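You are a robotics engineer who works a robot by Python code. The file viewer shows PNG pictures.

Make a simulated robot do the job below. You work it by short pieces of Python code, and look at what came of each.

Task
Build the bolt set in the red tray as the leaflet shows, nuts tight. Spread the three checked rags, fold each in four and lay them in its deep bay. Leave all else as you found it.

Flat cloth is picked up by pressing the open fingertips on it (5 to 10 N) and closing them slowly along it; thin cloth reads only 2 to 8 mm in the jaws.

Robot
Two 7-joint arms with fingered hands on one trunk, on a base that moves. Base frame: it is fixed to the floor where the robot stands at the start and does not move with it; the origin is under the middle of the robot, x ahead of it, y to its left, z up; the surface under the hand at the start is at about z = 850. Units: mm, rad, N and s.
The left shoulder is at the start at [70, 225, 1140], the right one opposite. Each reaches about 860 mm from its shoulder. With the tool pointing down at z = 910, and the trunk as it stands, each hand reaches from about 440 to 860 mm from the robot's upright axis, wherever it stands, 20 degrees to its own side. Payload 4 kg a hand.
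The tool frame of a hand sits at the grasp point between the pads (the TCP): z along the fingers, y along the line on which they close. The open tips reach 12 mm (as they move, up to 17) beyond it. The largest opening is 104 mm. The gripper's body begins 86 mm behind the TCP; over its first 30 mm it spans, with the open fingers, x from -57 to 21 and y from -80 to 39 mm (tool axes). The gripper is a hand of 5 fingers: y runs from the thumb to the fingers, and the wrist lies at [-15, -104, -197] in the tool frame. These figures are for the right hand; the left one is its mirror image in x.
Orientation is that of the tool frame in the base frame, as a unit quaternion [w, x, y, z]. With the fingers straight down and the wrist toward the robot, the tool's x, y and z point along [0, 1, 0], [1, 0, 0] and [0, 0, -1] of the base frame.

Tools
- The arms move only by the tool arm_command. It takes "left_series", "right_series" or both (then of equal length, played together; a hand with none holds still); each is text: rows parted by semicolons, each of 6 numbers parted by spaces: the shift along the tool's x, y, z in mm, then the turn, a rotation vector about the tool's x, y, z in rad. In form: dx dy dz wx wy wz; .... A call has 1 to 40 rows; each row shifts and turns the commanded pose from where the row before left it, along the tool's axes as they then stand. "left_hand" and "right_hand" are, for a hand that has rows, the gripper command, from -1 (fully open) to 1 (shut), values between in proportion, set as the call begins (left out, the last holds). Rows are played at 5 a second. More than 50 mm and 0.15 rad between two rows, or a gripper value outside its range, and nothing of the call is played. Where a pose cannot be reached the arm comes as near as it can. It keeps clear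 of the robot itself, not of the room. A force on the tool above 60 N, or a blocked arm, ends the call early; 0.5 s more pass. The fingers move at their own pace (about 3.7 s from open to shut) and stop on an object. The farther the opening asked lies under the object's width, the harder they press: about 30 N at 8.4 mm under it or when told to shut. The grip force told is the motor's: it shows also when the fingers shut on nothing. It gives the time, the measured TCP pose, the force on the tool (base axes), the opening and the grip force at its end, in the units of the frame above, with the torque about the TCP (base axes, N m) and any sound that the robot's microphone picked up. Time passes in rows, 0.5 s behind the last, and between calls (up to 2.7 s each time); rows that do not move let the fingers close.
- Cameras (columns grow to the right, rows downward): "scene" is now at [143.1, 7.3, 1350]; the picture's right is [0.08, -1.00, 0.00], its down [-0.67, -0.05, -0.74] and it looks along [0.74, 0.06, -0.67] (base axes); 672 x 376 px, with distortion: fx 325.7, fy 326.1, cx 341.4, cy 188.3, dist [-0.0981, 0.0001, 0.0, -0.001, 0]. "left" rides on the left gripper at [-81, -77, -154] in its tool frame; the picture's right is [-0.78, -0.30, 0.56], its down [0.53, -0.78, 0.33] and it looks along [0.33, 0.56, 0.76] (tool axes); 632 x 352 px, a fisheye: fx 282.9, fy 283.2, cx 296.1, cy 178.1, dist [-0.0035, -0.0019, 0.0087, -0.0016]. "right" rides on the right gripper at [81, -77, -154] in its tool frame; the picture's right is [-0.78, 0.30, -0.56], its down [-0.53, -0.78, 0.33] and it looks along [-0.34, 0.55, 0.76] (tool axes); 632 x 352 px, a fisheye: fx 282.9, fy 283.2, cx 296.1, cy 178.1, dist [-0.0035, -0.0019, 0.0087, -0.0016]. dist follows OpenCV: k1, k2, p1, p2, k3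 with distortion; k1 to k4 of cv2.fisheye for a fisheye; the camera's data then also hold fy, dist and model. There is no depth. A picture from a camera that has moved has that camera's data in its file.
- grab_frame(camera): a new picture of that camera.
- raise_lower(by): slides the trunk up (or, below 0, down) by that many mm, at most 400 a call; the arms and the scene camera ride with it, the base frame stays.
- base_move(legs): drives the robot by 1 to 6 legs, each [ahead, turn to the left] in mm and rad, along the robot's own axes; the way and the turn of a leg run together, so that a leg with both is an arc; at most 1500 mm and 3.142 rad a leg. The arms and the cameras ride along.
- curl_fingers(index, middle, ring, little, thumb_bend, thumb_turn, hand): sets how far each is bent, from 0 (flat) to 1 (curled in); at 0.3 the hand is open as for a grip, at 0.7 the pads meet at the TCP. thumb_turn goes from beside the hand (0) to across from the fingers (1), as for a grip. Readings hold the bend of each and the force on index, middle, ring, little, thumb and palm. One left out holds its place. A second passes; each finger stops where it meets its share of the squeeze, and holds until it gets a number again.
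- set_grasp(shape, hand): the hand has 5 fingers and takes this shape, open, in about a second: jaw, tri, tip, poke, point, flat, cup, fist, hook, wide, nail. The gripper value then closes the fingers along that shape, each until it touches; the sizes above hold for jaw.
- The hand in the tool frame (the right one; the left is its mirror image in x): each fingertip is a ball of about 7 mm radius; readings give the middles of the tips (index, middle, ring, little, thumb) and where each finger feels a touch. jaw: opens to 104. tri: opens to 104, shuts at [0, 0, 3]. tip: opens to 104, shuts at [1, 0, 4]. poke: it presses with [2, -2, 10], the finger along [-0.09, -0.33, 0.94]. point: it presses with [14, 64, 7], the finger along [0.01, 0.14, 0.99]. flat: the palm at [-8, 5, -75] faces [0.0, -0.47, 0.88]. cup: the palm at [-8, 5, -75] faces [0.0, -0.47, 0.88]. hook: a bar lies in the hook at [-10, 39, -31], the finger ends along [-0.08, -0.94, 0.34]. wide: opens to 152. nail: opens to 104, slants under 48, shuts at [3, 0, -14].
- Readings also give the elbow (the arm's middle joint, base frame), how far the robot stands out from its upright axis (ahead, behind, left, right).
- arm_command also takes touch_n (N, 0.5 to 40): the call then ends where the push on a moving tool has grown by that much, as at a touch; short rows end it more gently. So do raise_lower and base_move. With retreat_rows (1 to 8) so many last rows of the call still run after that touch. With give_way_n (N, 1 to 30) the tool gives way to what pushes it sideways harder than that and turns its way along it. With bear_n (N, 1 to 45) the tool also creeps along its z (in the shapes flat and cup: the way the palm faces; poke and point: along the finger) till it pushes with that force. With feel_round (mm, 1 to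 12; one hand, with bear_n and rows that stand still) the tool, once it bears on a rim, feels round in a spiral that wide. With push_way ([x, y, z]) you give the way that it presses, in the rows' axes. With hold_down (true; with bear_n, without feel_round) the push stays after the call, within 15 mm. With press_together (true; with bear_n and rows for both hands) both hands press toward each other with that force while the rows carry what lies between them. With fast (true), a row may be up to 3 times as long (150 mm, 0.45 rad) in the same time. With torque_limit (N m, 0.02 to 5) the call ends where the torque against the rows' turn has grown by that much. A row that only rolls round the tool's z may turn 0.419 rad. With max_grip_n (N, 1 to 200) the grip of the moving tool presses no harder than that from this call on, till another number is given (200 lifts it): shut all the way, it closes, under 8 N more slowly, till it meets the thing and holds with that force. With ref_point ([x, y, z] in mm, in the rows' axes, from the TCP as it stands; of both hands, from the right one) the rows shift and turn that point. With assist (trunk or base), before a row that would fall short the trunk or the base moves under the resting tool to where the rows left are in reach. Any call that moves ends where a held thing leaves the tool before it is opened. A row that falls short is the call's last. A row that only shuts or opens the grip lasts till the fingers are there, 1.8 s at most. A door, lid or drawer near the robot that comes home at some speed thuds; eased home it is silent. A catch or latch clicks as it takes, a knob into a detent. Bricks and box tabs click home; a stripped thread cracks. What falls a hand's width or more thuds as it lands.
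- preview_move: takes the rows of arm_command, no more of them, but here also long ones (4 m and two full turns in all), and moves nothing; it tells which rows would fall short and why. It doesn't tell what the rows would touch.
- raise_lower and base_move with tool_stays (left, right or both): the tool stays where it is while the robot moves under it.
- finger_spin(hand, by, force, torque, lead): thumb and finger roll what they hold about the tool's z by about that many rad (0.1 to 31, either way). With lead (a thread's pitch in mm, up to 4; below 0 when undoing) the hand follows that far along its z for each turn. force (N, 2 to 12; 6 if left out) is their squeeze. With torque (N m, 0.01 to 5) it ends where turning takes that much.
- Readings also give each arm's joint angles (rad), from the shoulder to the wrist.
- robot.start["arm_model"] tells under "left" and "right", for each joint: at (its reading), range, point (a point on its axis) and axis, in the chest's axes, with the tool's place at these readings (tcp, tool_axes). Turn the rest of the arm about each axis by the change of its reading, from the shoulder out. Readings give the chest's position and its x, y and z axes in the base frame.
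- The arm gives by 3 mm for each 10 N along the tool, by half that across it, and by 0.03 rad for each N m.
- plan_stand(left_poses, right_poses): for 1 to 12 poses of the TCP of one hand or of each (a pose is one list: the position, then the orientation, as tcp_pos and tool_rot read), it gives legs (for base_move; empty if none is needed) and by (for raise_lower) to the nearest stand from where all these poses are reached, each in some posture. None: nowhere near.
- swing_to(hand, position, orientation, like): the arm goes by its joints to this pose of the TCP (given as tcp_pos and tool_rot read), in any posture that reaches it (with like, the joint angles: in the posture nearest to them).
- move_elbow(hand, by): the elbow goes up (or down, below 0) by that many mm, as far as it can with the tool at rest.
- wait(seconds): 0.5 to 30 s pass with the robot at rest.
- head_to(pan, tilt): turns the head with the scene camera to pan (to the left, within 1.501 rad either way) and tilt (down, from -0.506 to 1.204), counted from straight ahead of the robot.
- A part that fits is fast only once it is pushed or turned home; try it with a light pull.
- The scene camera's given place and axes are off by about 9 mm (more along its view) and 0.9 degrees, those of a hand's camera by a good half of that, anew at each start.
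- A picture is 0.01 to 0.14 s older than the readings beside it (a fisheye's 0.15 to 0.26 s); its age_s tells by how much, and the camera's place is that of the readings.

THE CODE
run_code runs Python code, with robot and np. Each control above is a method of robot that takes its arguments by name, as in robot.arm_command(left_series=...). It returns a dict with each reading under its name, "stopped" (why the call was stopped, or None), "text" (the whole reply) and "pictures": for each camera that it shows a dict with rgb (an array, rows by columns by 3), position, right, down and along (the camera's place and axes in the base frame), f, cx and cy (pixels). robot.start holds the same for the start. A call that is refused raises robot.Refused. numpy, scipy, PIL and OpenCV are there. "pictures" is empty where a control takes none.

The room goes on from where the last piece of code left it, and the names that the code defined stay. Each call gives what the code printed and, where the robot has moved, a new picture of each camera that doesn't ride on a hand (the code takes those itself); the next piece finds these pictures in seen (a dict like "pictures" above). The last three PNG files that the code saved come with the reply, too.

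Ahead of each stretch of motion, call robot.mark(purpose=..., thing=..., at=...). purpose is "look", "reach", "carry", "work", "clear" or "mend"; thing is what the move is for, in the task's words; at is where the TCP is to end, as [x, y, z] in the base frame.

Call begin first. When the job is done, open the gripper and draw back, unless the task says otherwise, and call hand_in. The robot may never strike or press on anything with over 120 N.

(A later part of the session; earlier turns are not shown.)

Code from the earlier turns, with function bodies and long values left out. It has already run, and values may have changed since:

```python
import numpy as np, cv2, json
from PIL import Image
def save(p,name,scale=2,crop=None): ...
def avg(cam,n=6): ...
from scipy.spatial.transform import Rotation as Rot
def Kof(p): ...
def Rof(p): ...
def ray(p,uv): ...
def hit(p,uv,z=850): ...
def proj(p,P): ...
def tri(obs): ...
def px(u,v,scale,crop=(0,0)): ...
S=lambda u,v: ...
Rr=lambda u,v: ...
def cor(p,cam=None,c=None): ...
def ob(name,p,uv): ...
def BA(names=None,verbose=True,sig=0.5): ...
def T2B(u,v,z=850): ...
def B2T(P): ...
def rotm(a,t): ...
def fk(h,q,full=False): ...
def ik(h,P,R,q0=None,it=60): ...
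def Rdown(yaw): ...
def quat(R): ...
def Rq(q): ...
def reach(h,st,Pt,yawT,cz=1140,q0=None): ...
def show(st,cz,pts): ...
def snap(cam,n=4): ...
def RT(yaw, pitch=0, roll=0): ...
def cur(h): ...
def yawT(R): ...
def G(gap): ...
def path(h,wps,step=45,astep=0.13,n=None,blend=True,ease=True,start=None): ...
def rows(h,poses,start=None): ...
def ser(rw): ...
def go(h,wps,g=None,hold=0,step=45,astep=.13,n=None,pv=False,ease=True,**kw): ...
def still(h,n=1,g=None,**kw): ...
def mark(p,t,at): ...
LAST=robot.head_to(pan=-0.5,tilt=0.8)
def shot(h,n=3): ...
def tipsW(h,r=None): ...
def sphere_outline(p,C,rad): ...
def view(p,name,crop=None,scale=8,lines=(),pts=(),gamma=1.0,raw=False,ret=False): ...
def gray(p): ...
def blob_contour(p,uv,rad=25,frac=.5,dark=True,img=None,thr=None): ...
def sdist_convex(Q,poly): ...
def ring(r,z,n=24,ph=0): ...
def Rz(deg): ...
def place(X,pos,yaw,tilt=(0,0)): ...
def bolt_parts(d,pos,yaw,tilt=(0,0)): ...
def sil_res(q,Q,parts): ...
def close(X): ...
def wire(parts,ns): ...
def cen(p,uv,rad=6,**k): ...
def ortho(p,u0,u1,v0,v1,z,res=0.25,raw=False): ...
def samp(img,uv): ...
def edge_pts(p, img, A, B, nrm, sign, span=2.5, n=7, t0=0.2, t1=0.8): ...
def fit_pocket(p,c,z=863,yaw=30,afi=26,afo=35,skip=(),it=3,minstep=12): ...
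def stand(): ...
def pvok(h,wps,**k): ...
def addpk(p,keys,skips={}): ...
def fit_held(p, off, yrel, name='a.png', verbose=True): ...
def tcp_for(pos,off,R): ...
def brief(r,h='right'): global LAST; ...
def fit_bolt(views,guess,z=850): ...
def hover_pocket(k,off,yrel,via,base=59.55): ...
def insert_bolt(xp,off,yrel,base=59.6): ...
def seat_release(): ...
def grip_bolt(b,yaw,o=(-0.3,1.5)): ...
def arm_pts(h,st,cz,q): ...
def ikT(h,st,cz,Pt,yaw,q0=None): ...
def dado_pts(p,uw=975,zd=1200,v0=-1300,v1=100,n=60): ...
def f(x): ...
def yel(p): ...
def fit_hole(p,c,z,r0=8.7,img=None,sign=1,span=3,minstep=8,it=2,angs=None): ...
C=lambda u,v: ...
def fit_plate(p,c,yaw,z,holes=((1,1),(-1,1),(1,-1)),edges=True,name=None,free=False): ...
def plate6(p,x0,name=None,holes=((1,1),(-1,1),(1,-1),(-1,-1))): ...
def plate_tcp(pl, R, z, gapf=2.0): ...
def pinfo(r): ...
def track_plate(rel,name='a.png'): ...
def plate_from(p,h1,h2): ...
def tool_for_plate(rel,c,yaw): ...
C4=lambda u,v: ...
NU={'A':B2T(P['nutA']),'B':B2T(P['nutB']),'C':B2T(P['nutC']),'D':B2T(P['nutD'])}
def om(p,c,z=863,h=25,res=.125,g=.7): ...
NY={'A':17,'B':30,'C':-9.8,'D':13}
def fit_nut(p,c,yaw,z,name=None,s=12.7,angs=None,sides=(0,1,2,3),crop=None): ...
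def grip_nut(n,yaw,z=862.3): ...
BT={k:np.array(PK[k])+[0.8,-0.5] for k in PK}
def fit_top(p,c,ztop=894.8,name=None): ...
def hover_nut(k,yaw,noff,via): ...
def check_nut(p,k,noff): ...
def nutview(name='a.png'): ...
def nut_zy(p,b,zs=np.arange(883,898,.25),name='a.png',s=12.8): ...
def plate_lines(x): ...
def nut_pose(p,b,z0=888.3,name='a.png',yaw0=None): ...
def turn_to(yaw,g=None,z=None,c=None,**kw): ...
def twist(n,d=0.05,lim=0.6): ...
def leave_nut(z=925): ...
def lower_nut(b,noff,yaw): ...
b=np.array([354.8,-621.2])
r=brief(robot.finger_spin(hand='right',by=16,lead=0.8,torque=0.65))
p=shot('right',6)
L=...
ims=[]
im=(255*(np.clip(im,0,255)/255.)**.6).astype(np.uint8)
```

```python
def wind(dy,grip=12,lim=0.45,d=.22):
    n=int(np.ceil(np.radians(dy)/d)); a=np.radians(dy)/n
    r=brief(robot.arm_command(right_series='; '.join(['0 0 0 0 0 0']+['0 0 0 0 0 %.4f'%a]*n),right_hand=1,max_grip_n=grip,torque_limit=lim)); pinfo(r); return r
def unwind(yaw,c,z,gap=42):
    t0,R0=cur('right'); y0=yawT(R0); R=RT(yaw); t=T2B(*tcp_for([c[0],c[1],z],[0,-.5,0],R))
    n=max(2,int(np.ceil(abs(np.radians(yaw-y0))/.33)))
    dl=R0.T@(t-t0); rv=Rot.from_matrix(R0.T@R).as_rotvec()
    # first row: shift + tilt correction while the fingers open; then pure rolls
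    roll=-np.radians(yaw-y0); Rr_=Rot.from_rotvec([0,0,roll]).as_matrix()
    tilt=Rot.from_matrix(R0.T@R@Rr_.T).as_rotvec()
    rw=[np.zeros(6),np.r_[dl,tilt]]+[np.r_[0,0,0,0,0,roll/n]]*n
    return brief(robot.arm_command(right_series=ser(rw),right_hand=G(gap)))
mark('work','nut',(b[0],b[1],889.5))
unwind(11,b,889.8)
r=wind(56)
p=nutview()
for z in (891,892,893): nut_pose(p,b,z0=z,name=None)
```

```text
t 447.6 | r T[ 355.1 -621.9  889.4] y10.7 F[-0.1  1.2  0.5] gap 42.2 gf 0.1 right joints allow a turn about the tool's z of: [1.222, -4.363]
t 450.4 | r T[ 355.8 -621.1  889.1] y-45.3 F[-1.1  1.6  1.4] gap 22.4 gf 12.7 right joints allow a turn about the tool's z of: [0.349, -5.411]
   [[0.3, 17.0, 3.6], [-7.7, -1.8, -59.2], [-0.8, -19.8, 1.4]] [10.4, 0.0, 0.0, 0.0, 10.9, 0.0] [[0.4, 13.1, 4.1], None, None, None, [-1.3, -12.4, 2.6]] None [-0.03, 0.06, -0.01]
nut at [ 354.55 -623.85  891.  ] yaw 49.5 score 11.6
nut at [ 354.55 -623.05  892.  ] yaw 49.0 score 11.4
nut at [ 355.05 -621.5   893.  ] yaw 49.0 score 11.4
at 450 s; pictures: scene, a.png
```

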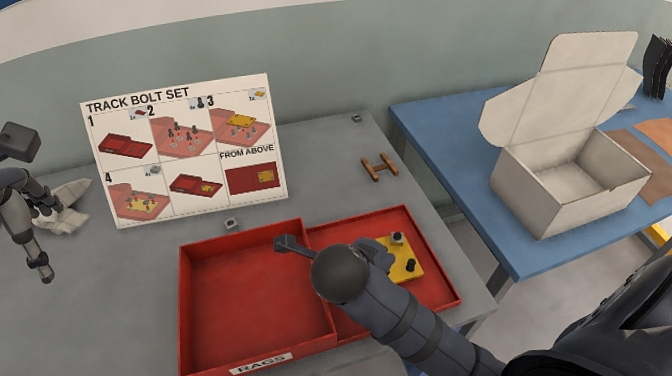

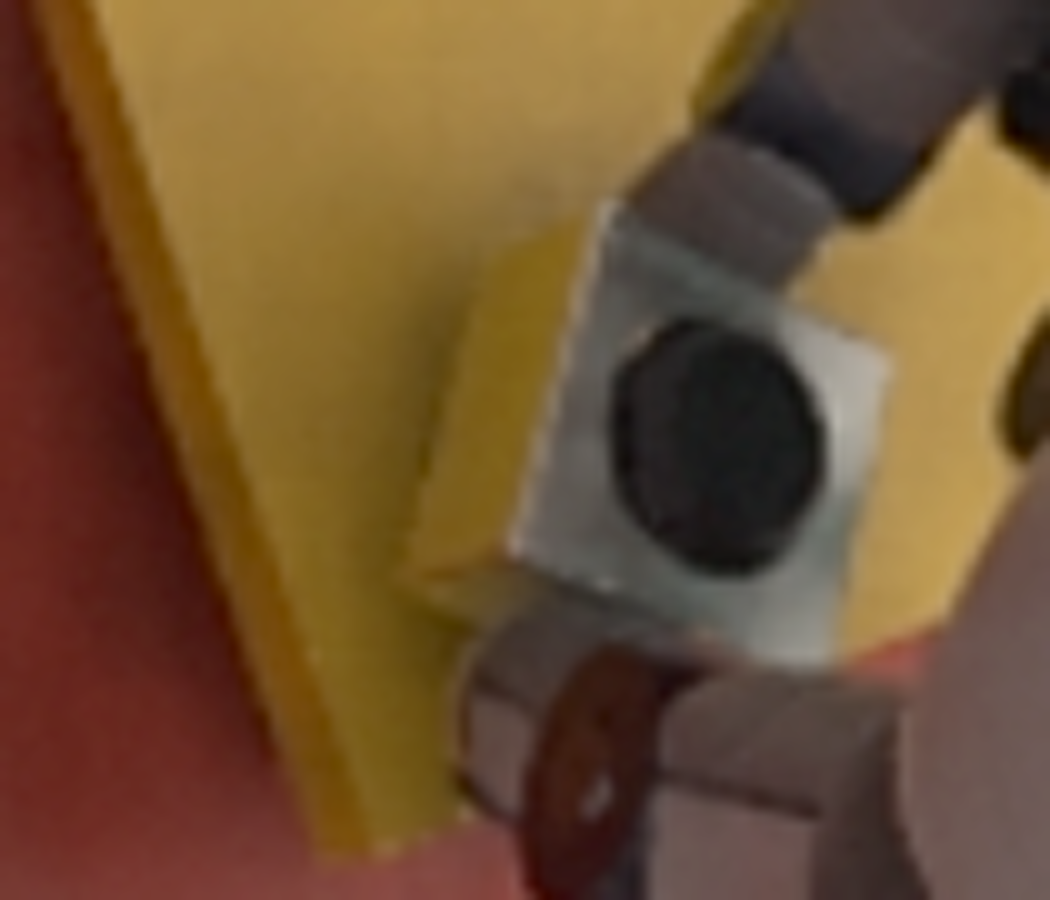

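```python
print(robot.preview_move(right_series='; '.join(['0 0 0 0 0 -0.314']*10))['text'])
unwind(137,b,889.8); print(LAST['right_joint angles'],B2T(LAST['right_elbow']))
r=wind(180)
p=nutview()
for z in (890,891,892): nut_pose(p,b,z0=z,name=None)
```

```text
every row is in reach
right fingertips at the last pose, as now bent (base frame): [[570.0, -404.0, 886.0], [591.0, -403.0, 949.0], [599.0, -388.0, 956.0], [604.0, -377.0, 961.0], [605.0, -415.0, 888.0]]
t 454.1 | r T[ 353.5 -620.5  890.1] y137.5 F[-0.6  1.6  0.1] gap 42.7 gf 0.1 right joints allow a turn about the tool's z of: [3.491, -2.269]
[0.529, 0.822, -0.707, 1.78, 1.595, -1.649, -1.517] [ 217.52 -897.   1070.  ]
t 458.8 | r T[ 354.7 -621.5  889.3] y-43.3 F[1.8 1.5 0.8] gap 20.7 gf 12.3 right joints allow a turn about the tool's z of: [0.349, -5.411]
   [[0.8, 17.0, 3.9], [-9.2, -3.2, -58.9], [-0.2, -19.8, 4.3]] [12.4, 0.1, 0.1, 0.1, 9.9, 0.0] [[1.0, 13.1, 4.4], None, None, None, [0.6, -13.5, 2.7]] None [-0.11, -0.16, -0.09]
nut at [ 354.3  -623.85  890.  ] yaw 49.5 score 10.1
nut at [ 354.5  -623.05  891.  ] yaw 49.5 score 10.0
nut at [ 354.25 -622.25  892.  ] yaw 48.5 score 9.8
at 459 s; pictures: scene, a.png
```

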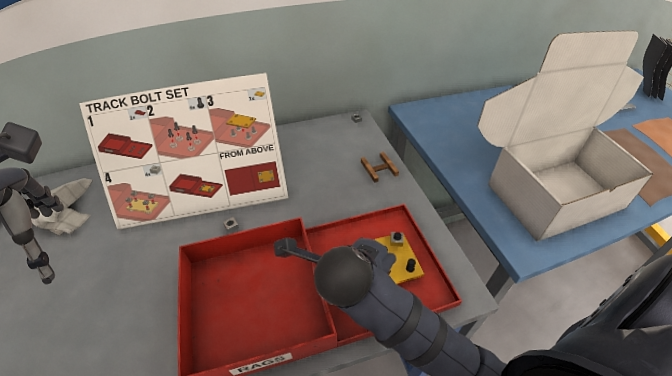

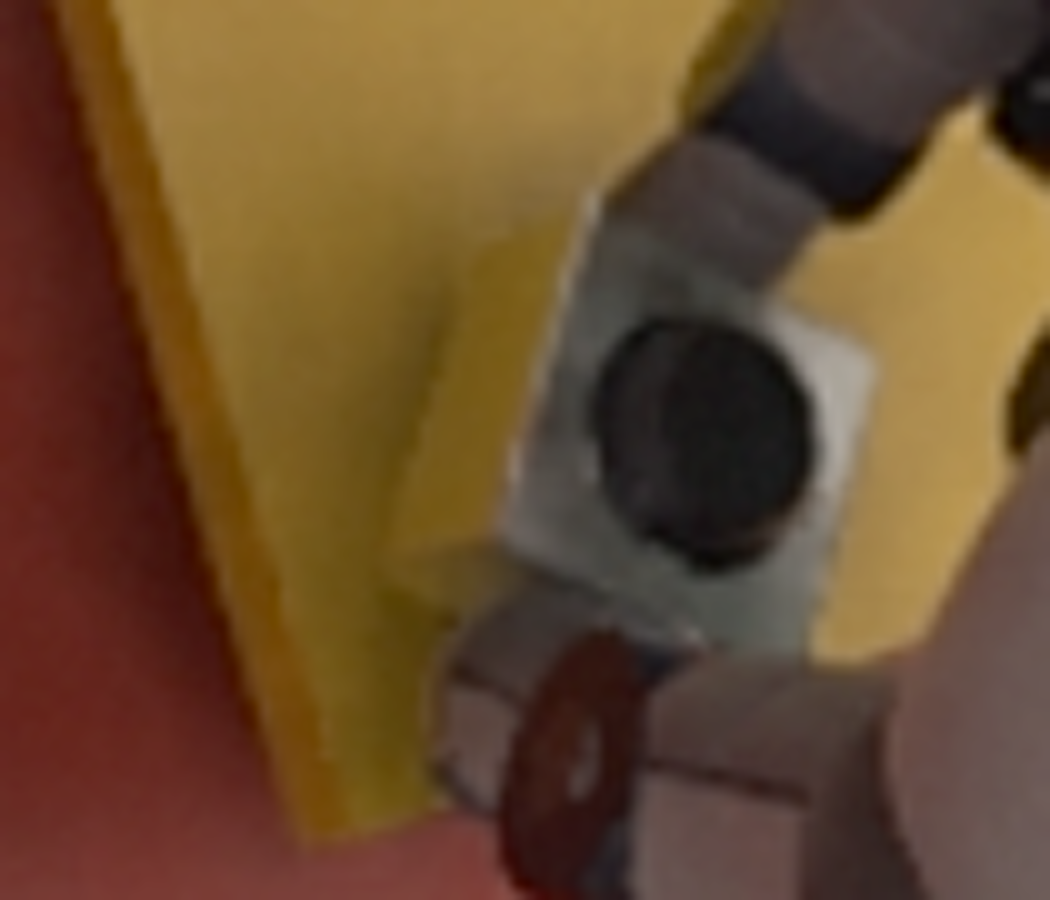

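```python
for i in range(2):
    unwind(137,b,889.5)
    r=wind(180)
    if r['stopped'] or yawT(cur('right')[1])>-38: break
print(r['stopped'])
p=nutview()
for z in (888.3,890): nut_pose(p,b,z0=z,name=None)
```

```text
t 462.6 | r T[ 353.3 -621.   890.9] y137.3 F[-0.1  2.7  0.6] gap 42.3 gf 0.1 right joints allow a turn about the tool's z of: [3.491, -2.269]
t 467.2 | r T[ 355.3 -621.8  890. ] y-42.8 F[2.6 0.1 1.2] gap 19.9 gf 12.4 right joints allow a turn about the tool's z of: [0.349, -5.411]
   [[0.2, 16.2, 2.7], [-7.4, -1.5, -58.8], [0.2, -19.3, 3.6]] [12.3, 0.0, 0.1, 0.0, 9.7, 0.0] [[0.5, 11.9, 4.1], None, None, None, [-0.5, -14.1, 2.4]] None [-0.14, 0.0, -0.18]
t 471.1 | r T[ 352.6 -619.7  890.5] y137.1 F[-0.5  1.5  0.8] gap 43.4 gf 0.0 right joints allow a turn about the tool's z of: [3.491, -2.269]
t 476.1 | r T[ 355.2 -621.7  889.4] y-43.0 F[5.2 0.  1.1] gap 19.4 gf 11.8 right joints allow a turn about the tool's z of: [0.349, -5.411]
   [[0.8, 15.7, 3.3], [-8.0, -3.2, -58.9], [1.2, -20.3, 4.2]] [14.3, 0.1, 0.0, 0.0, 8.9, 0.1] [[0.2, 11.5, 4.2], None, None, None, [0.2, -14.2, 2.0]] None [-0.27, -0.17, -0.1]
None
nut at [ 354.   -623.05  888.3 ] yaw 50.0 score 11.2
nut at [ 354.   -621.75  890.  ] yaw 49.5 score 11.0
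at 476 s; pictures: scene, a.png
```

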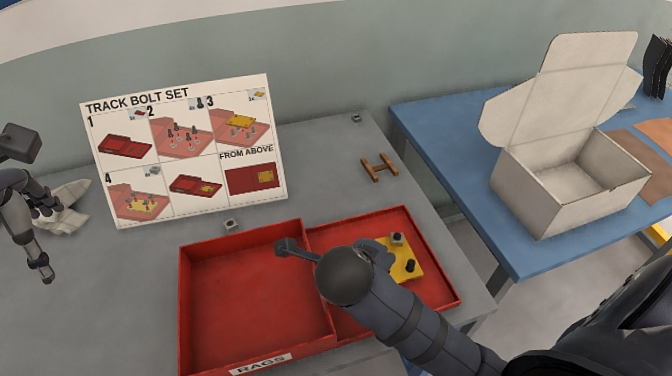

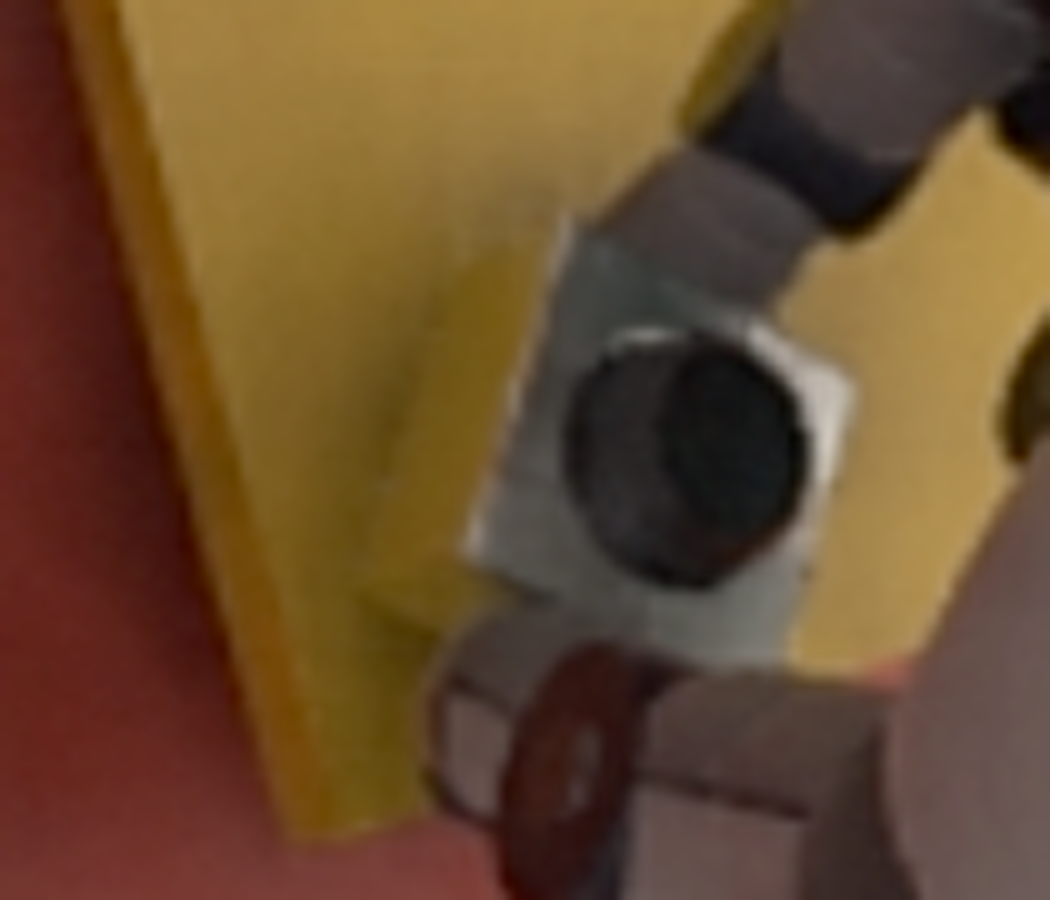

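```python
b=np.array([354.4,-621.2])
unwind(137,b,888.8)
r=wind(180,grip=30,lim=0.7,d=.13); print(r['stopped'])
p=nutview()
nut_pose(p,b,name=None)
```

```text
t 481.0 | r T[ 351.  -618.5  889.5] y137.0 F[0.5 1.5 0.7] gap 40.3 gf 0.1 right joints allow a turn about the tool's z of: [3.491, -2.269]
t 487.7 | r T[ 354.5 -621.7  888.6] y-43.2 F[8.3 0.5 1.2] gap 15.6 gf 30.0 right joints allow a turn about the tool's z of: [0.349, -5.411]
   [[0.0, 15.5, 3.4], [-7.6, -3.2, -59.4], [1.3, -18.3, 2.1]] [30.0, 0.0, 0.0, 0.0, 22.5, 0.0] [[-0.2, 11.7, 4.2], None, None, None, [0.2, -14.0, 2.9]] None [-0.22, 0.0, -0.05]
None
nut at [ 354.4  -622.55  888.3 ] yaw 44.0 score 9.6
at 488 s; pictures: scene, a.png
```

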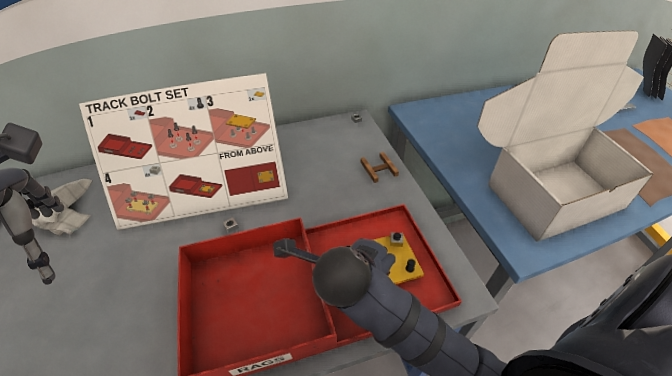

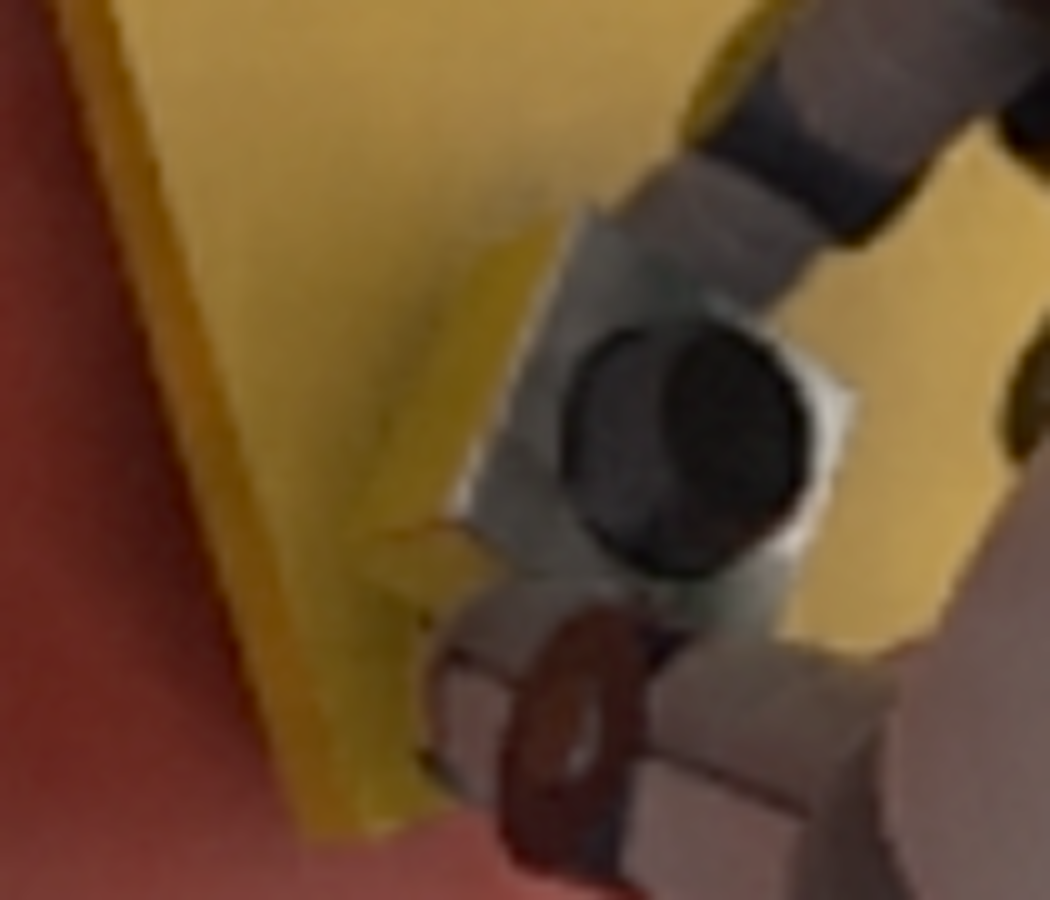

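```python
def unwind(yaw,c,z,gap=42):
    if LAST['right_grasp_force']>2: still('right',1,g=G(gap))
    t0,R0=cur('right'); y0=yawT(R0); R=RT(yaw); t=T2B(*tcp_for([c[0],c[1],z],[0,-.5,0],R))
    dy=(yaw-y0+90)%360-90
    n=max(2,int(np.ceil(abs(np.radians(dy))/.33)))
    dl=R0.T@(t-t0)
    roll=-np.radians(dy); Rr_=Rot.from_rotvec([0,0,roll]).as_matrix()
    tilt=Rot.from_matrix(R0.T@R@Rr_.T).as_rotvec()
    rw=[np.r_[dl,tilt]]+[np.r_[0,0,0,0,0,roll/n]]*n
    return brief(robot.arm_command(right_series=ser(rw),right_hand=G(gap)))
unwind(132,b,888.8)
r=wind(175,grip=30,lim=0.7,d=.13); print(r['stopped'])
p=nutview()
nut_pose(p,b,name=None)
```

```text
t 490.0 | r T[ 354.8 -622.4  888.3] y-43.4 F[0.4 1.4 0.8] gap 41.5 gf 0.1 right joints allow a turn about the tool's z of: [0.349, -5.411]
t 492.9 | r T[ 350.6 -617.1  890.6] y132.6 F[0.1 2.  1.3] gap 41.7 gf 0.1 right joints allow a turn about the tool's z of: [3.316, -2.269]
t 499.8 | r T[ 354.1 -621.1  889. ] y-42.8 F[ 7.9 -1.4  1.8] gap 13.3 gf 30.1 right joints allow a turn about the tool's z of: [0.349, -5.411]
   [[-0.6, 15.9, 5.0], [-9.3, -2.6, -59.2], [2.7, -18.3, 2.9]] [30.2, 0.0, 0.0, 0.0, 21.0, 0.0] [[-1.1, 12.6, 5.6], None, None, None, [2.8, -12.5, 2.9]] None [-0.34, -0.14, -0.05]
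None
nut at [ 356.8  -621.75  888.3 ] yaw 63.0 score 10.7
at 500 s; pictures: scene, a.png
```

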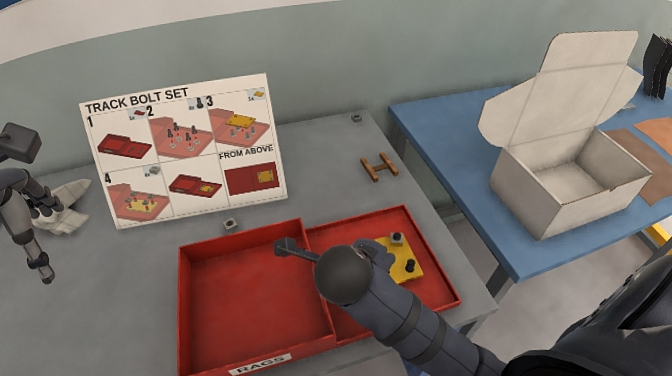

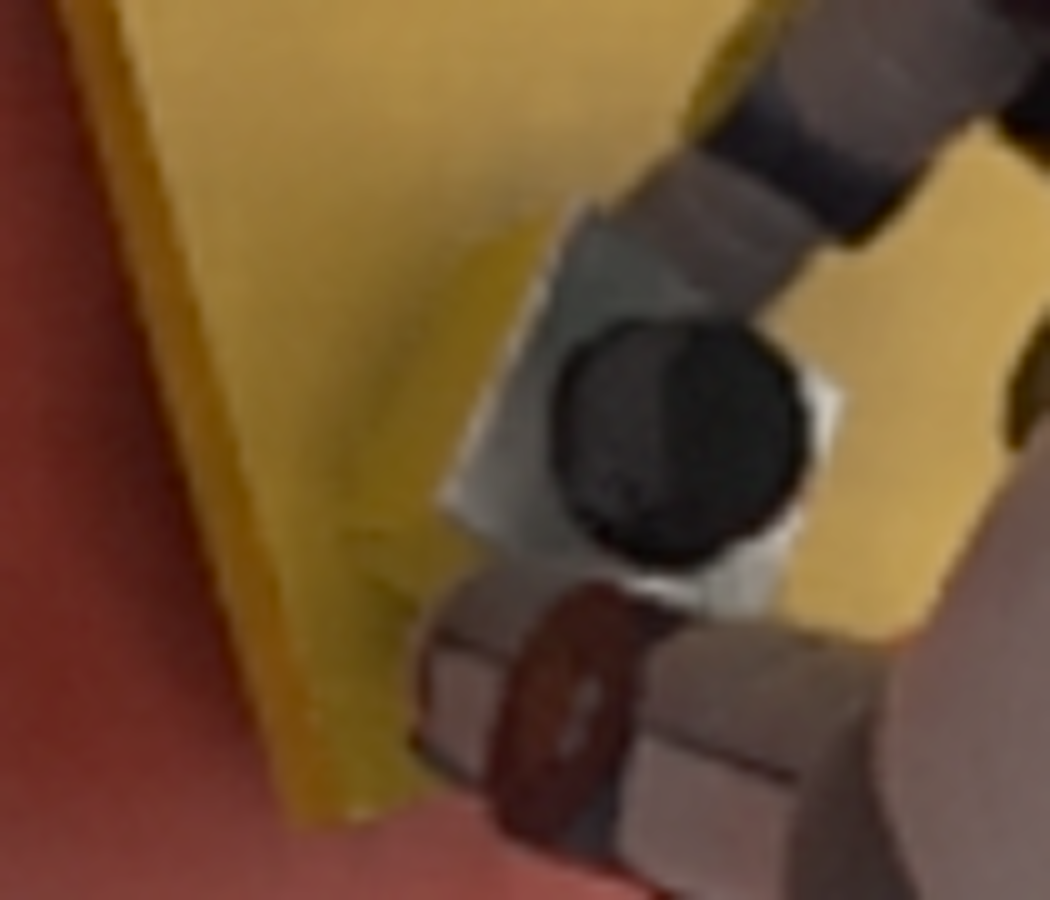

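```python
unwind(130,b,888.3)
r=wind(173,grip=30,lim=0.7,d=.13); print(r['stopped'])
p=nutview()
nut_pose(p,b,z0=887.5,name=None)
```

```text
t 502.5 | r T[ 355.4 -622.4  888.4] y-43.0 F[0.4 2.  0.8] gap 43.4 gf 0.1 right joints allow a turn about the tool's z of: [0.349, -5.236]
t 505.4 | r T[ 348.8 -615.5  890.2] y130.6 F[1.1 1.9 2.1] gap 42.2 gf 0.2 right joints allow a turn about the tool's z of: [3.316, -2.269]
t 512.7 | r T[ 352.6 -625.3  893.7] y-5.9 F[ 4.2 -7.4  7.3] gap 0.0 gf 3.3 right joints allow a turn about the tool's z of: [0.873, -4.712] stopped in row 20 (right hand): the held thing left the tool; the commanded pose is now the measured one
   [[5.1, -13.8, -3.2], [-8.9, 0.8, -59.4], [-11.0, 5.2, -4.3]] [6.8, 0.0, 0.0, 0.1, 13.5, 0.0] [[7.9, -11.9, 4.4], None, None, None, [-9.1, 1.5, 3.7]] None [-0.43, -0.08, -0.08]
stopped in row 20 (right hand): the held thing left the tool; the commanded pose is now the measured one
nut at [ 355.75 -621.7   887.5 ] yaw 10.5 score 8.8
at 513 s; pictures: scene, a.png
```

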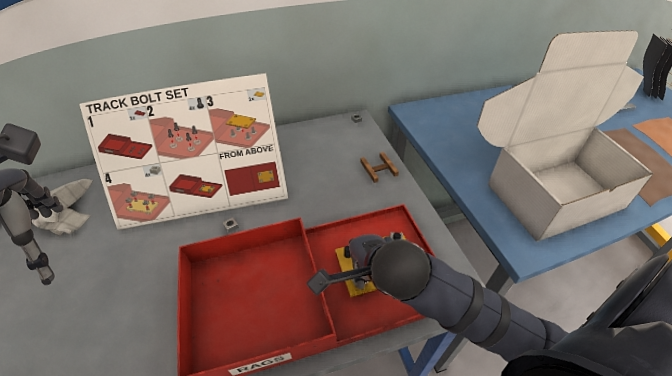

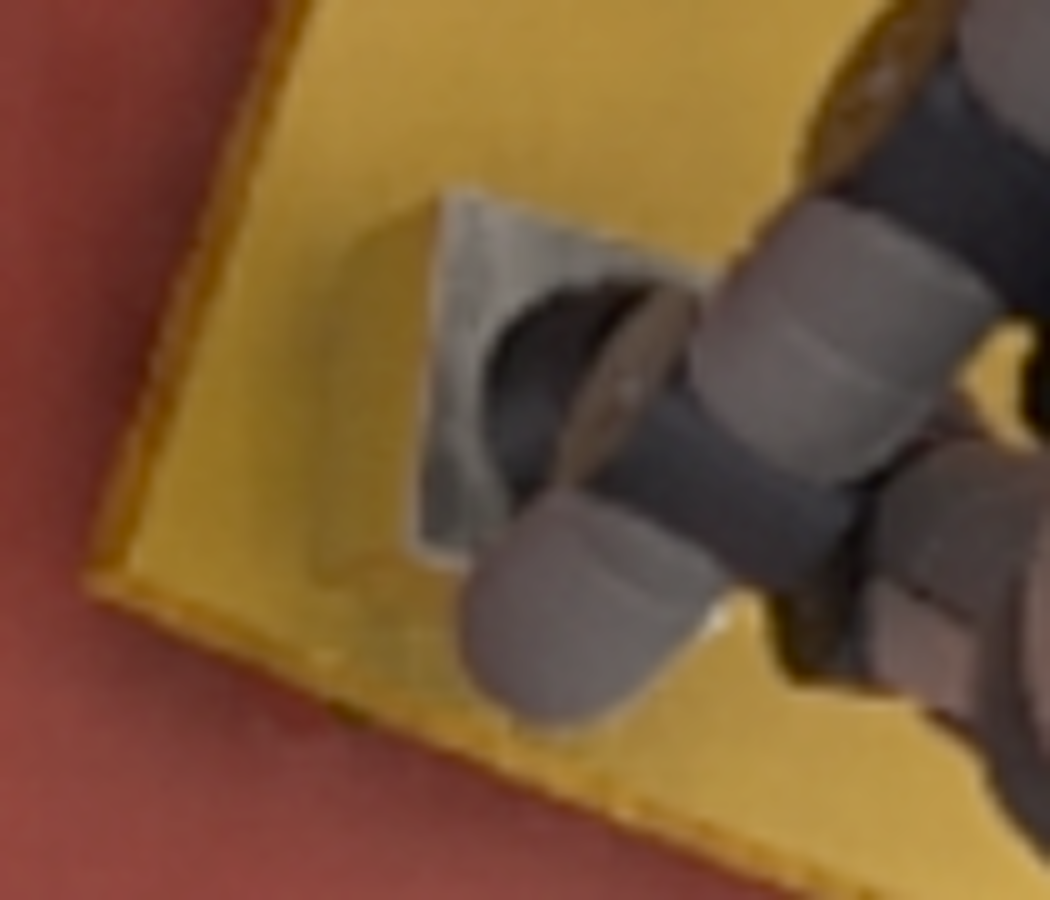

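```python
mark('mend','nut',(b[0],b[1],903))
t=B2T(cur('right')[0])
go('right',[((t[0],t[1],903),None)],n=1)
R=RT(0); tt=tcp_for([b[0],b[1],903],[0,-.5,0],R)
go('right',[(tt,R)],g=G(44),n=5,hold=2)
p=nutview('b.png')
for z in (887,888.3): c,ny=nut_pose(p,b,z0=z)
fit_top(p,b)
```

```text
t 513.5 | r T[ 350.6 -620.2  900.3] y-5.3 F[0.1 1.8 2. ] gap 0.0 gf 30.3 right joints allow a turn about the tool's z of: [0.873, -4.712]
t 515.1 | r T[ 355.5 -621.   902.1] y-0.2 F[-0.7  1.3  1.4] gap 43.7 gf 0.0 right joints allow a turn about the tool's z of: [1.047, -4.538]
nut at [ 354.4  -620.95  887.  ] yaw 8.5 score 13.2
nut at [ 353.85 -620.15  888.3 ] yaw 8.5 score 13.3
top [ 355.41 -621.73] med 0.15 21
at 515 s; pictures: scene, b.png, a.png
```

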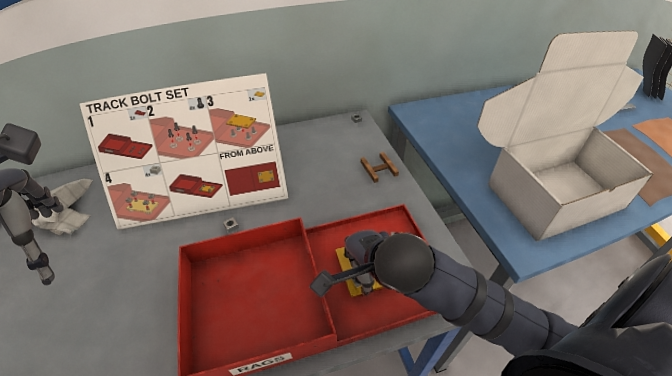

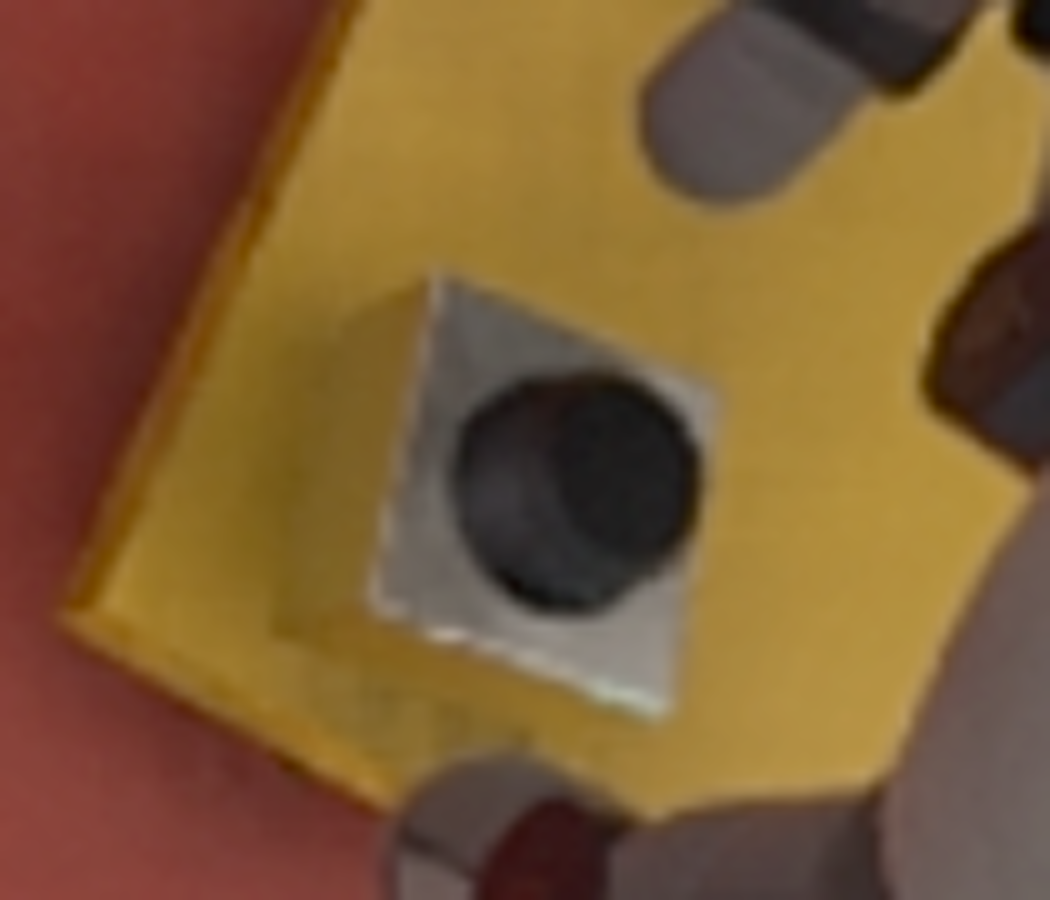

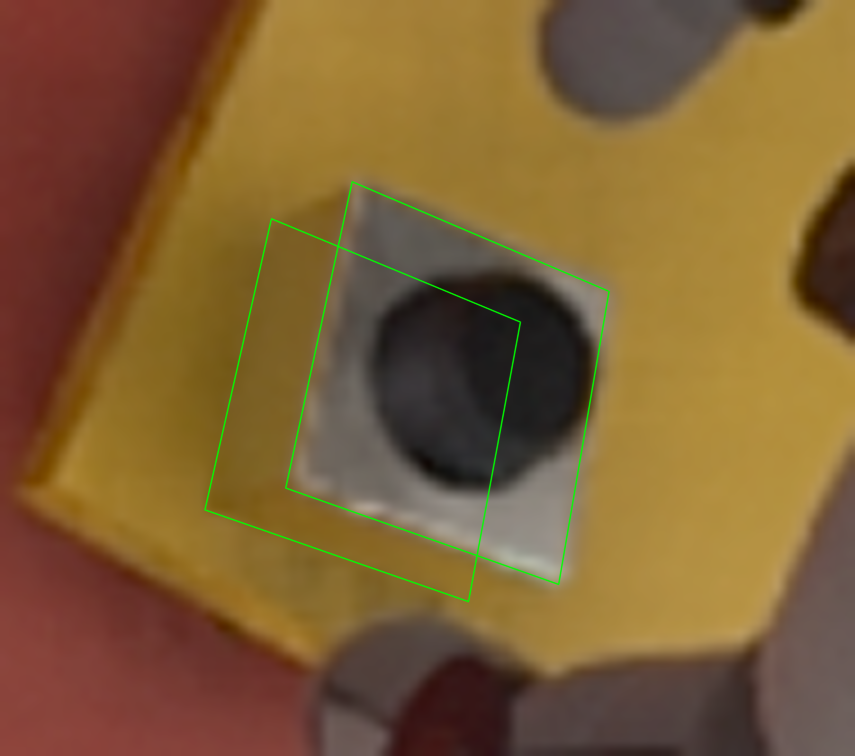

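```python
b=np.array([354.6,-621.1])
mark('work','nut',(b[0],b[1],887.6))
turn_to(2,c=b,z=887.6,hold=1)
r=still('right',1,g=1,max_grip_n=30); pinfo(r)
r=twist(8,d=.1,lim=0.7); print(r['stopped'])
p=nutview('b.png'); nut_pose(p,b,z0=887)
```

```text
t 515.8 | r T[ 354.5 -621.9  888. ] y2.0 F[-0.1  1.1  2. ] gap 43.5 gf 0.1 right joints allow a turn about the tool's z of: [1.222, -4.538]
t 517.5 | r T[ 354.9 -621.7  888. ] y2.0 F[0.9 0.9 1.1] gap 17.3 gf 29.6 right joints allow a turn about the tool's z of: [1.222, -4.538]
   [[1.3, 15.2, 4.1], [-8.8, -3.2, -52.0], [-0.2, -17.6, 2.9]] [27.2, 0.0, 0.0, 0.1, 26.6, 0.0] [[0.5, 13.1, 4.2], None, None, None, [-0.2, -14.3, 3.1]] [0.55, 1.41, 1.49] [-0.22, -0.16, -0.11]
t 520.2 | r T[ 359.1 -618.4  887.9] y-41.1 F[4.1 7.7 1. ] gap 13.8 gf 29.7 right joints allow a turn about the tool's z of: [0.349, -5.411] stopped in row 8 (right hand): the torque grew by the amount asked; the commanded pose is now the measured one
   [[2.8, 12.9, 4.2], [-8.9, -2.2, -57.8], [-15.0, -16.7, 1.0]] [47.5, 0.0, 0.0, 0.0, 40.7, 0.0] [[1.3, 11.2, 3.7], None, None, None, [-12.2, -13.9, 1.1]] None [-0.08, -0.36, 0.33]
stopped in row 8 (right hand): the torque grew by the amount asked; the commanded pose is now the measured one
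nut at [ 354.85 -623.75  887.  ] yaw 4.5 score 11.9
at 520 s; pictures: scene, b.png, a.png
```

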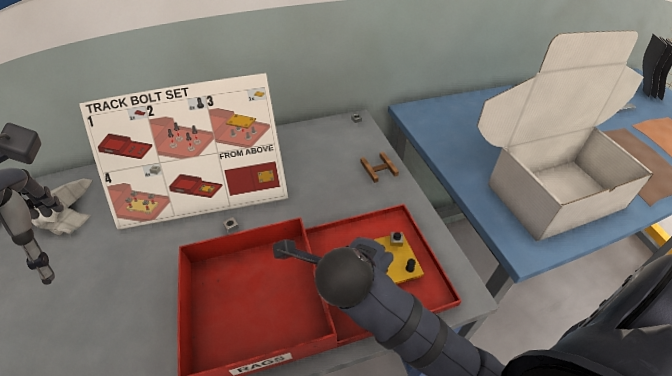

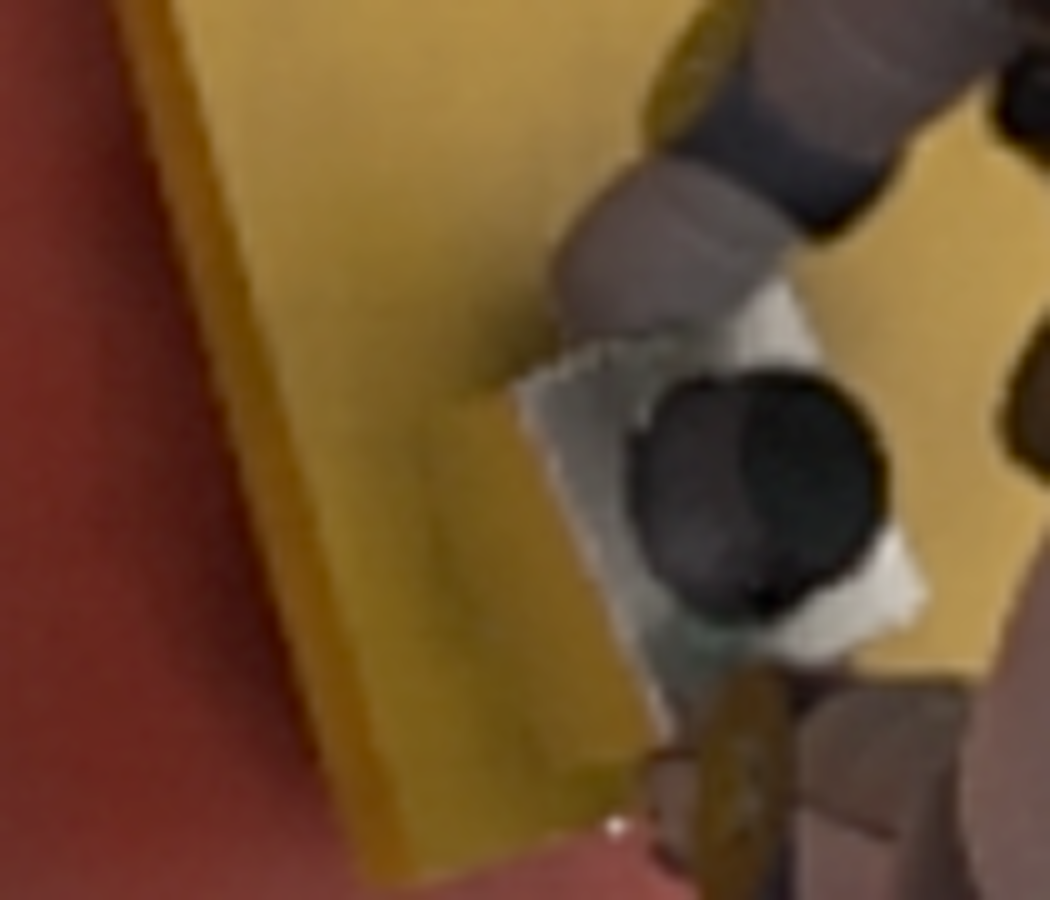

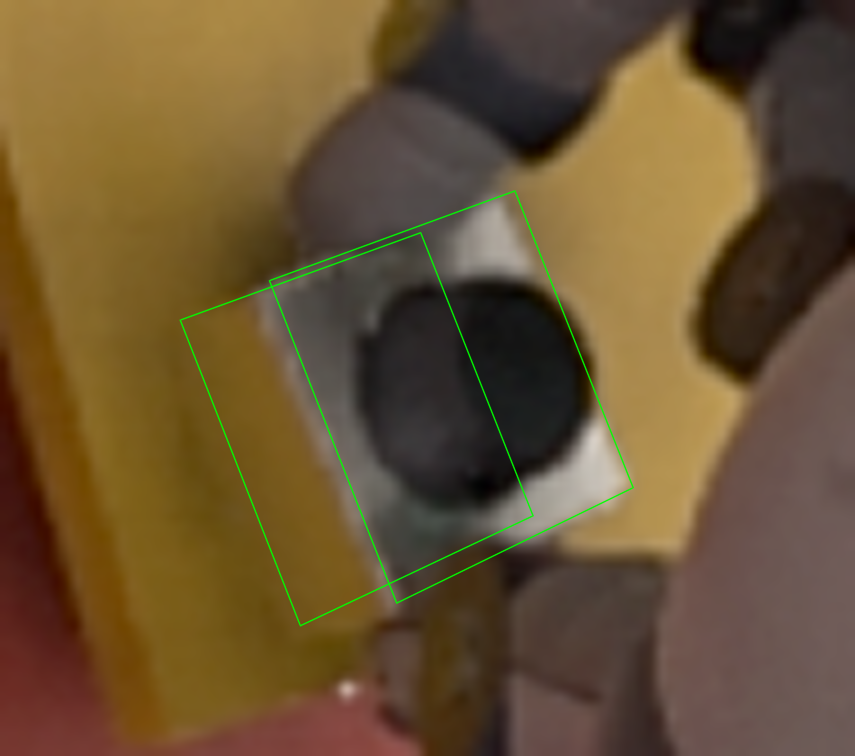

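```python
mark('clear','nut',(357,-620,935))
still('right',1,g=G(44))
t=B2T(cur('right')[0])
R=RT(17); tA=tcp_for([NU['A'][0],NU['A'][1],902],[0,-.8,0],R)
w=[((t[0],t[1],925),RT(-38)),((420,-560,962),RT(-15)),((560,-425,958),RT(12)),(tA+[0,0,20],R),(tA,R)]
assert pvok('right',w)
mark('reach','nut',tA)
go('right',w,g=G(42),step=40,hold=1)
p=shot('right'); nA=fit_nut(p,NU['A'],NY['A'],863,'a.png'); save(p,'b.png',2)
```

```text
t 522.5 | r T[ 359.2 -617.4  887.7] y-40.3 F[-0.4  1.7  1.5] gap 45.2 gf 0.1 right joints allow a turn about the tool's z of: [0.349, -5.411]
t 525.6 | r T[ 599.1 -399.3  900.6] y15.4 F[0.3 1.9 1.2] gap 42.3 gf 0.0 right joints allow a turn about the tool's z of: [1.222, -1.396]
nut [ 593.96 -391.09    8.44] 0.14 30 yaw 18.2 [13.27 13.09 12.94 12.87] 34
at 526 s; pictures: scene, a.png, b.png
```

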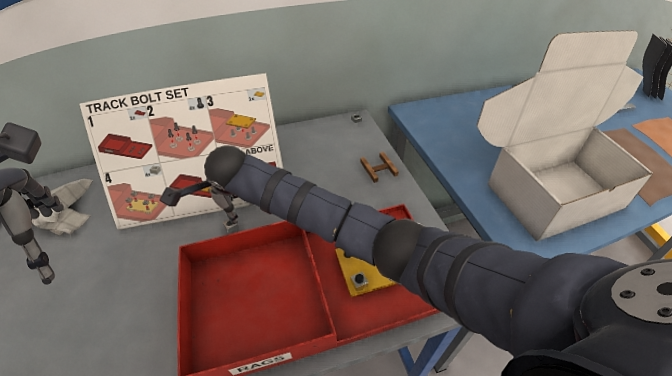

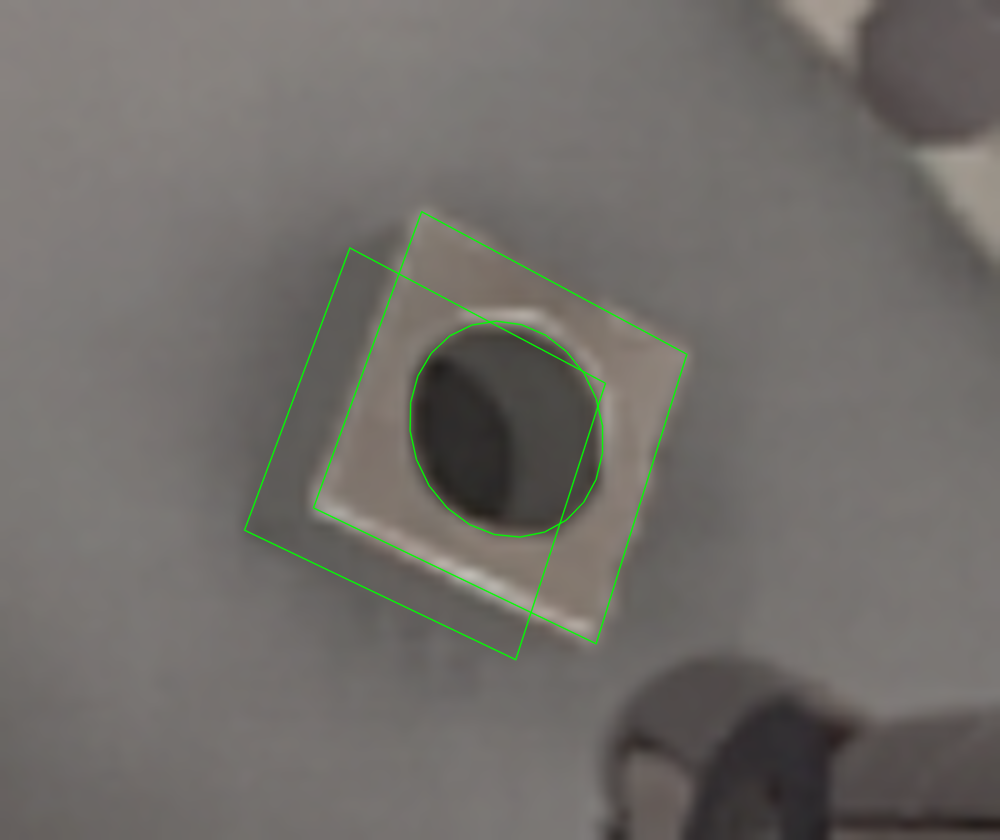

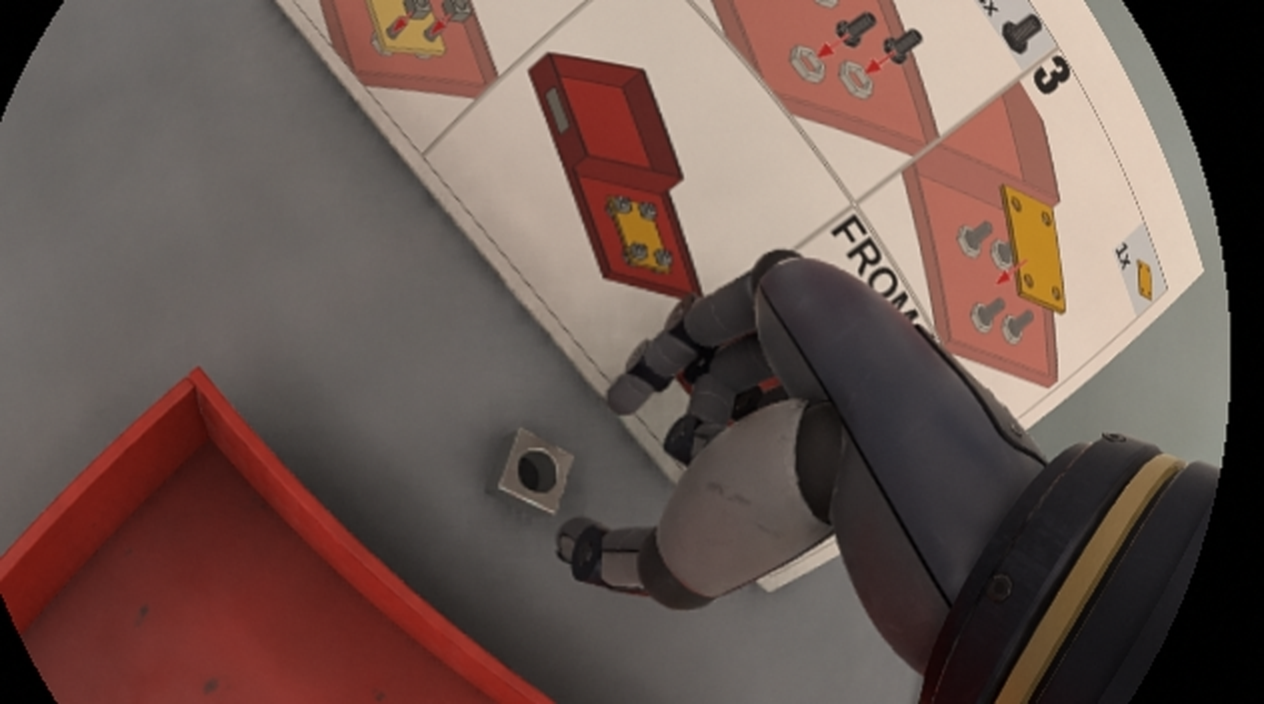

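```python
def grip_nut(n,yaw,z=862.3):
    R=RT(yaw); t=tcp_for([n[0],n[1],z],[-0.1,-0.8,0],R)
    mark('reach','nut',t)
    w=[(t+[0,0,18],R),(t,R)]; assert pvok('right',w)
    go('right',w,g=G(38),step=15,hold=1)
    e=B2T(cur('right')[0])-t; print('err',e)
    if np.abs(e).max()>1.3: go('right',[(t,R)],n=1,hold=1)
    r=still('right',2,g=1,max_grip_n=12); pinfo(r)
    p=shot('right'); return p
p=grip_nut(nA,18.2)
tp,tR=p['tcp']; n=fit_nut(p,nA,18,863,'a.png',sides=(1,3)); noff=tR.T@(T2B(n[0],n[1],863)-tp); print(noff)
```

```text
t 527.1 | r T[ 594.7 -390.9  862.5] y18.2 F[-0.1  1.7  3.3] gap 35.5 gf 0.0 right joints allow a turn about the tool's z of: [1.047, -1.222]
err [-0.02 -0.19  0.2 ]
t 528.8 | r T[ 594.5 -390.4  862.6] y18.0 F[-0.7  2.1  3.3] gap 18.9 gf 12.1 right joints allow a turn about the tool's z of: [1.047, -1.222]
   [[-0.1, 16.5, 4.0], [-7.6, -4.1, -54.6], [-0.6, -18.7, 2.9]] [12.9, 0.0, 0.0, 0.0, 11.6, 0.0] [[1.2, 14.0, 5.3], None, None, None, [1.1, -14.2, 3.6]] [-0.16, 2.17, 3.26] [-0.23, -0.07, 0.03]
nut [ 593.81 -391.62    8.34] 0.2 30 yaw 19.2 [12.7  13.34 12.7  13.05] 16
[-0.95 -1.02 -0.4 ]
at 529 s; pictures: scene, a.png
```

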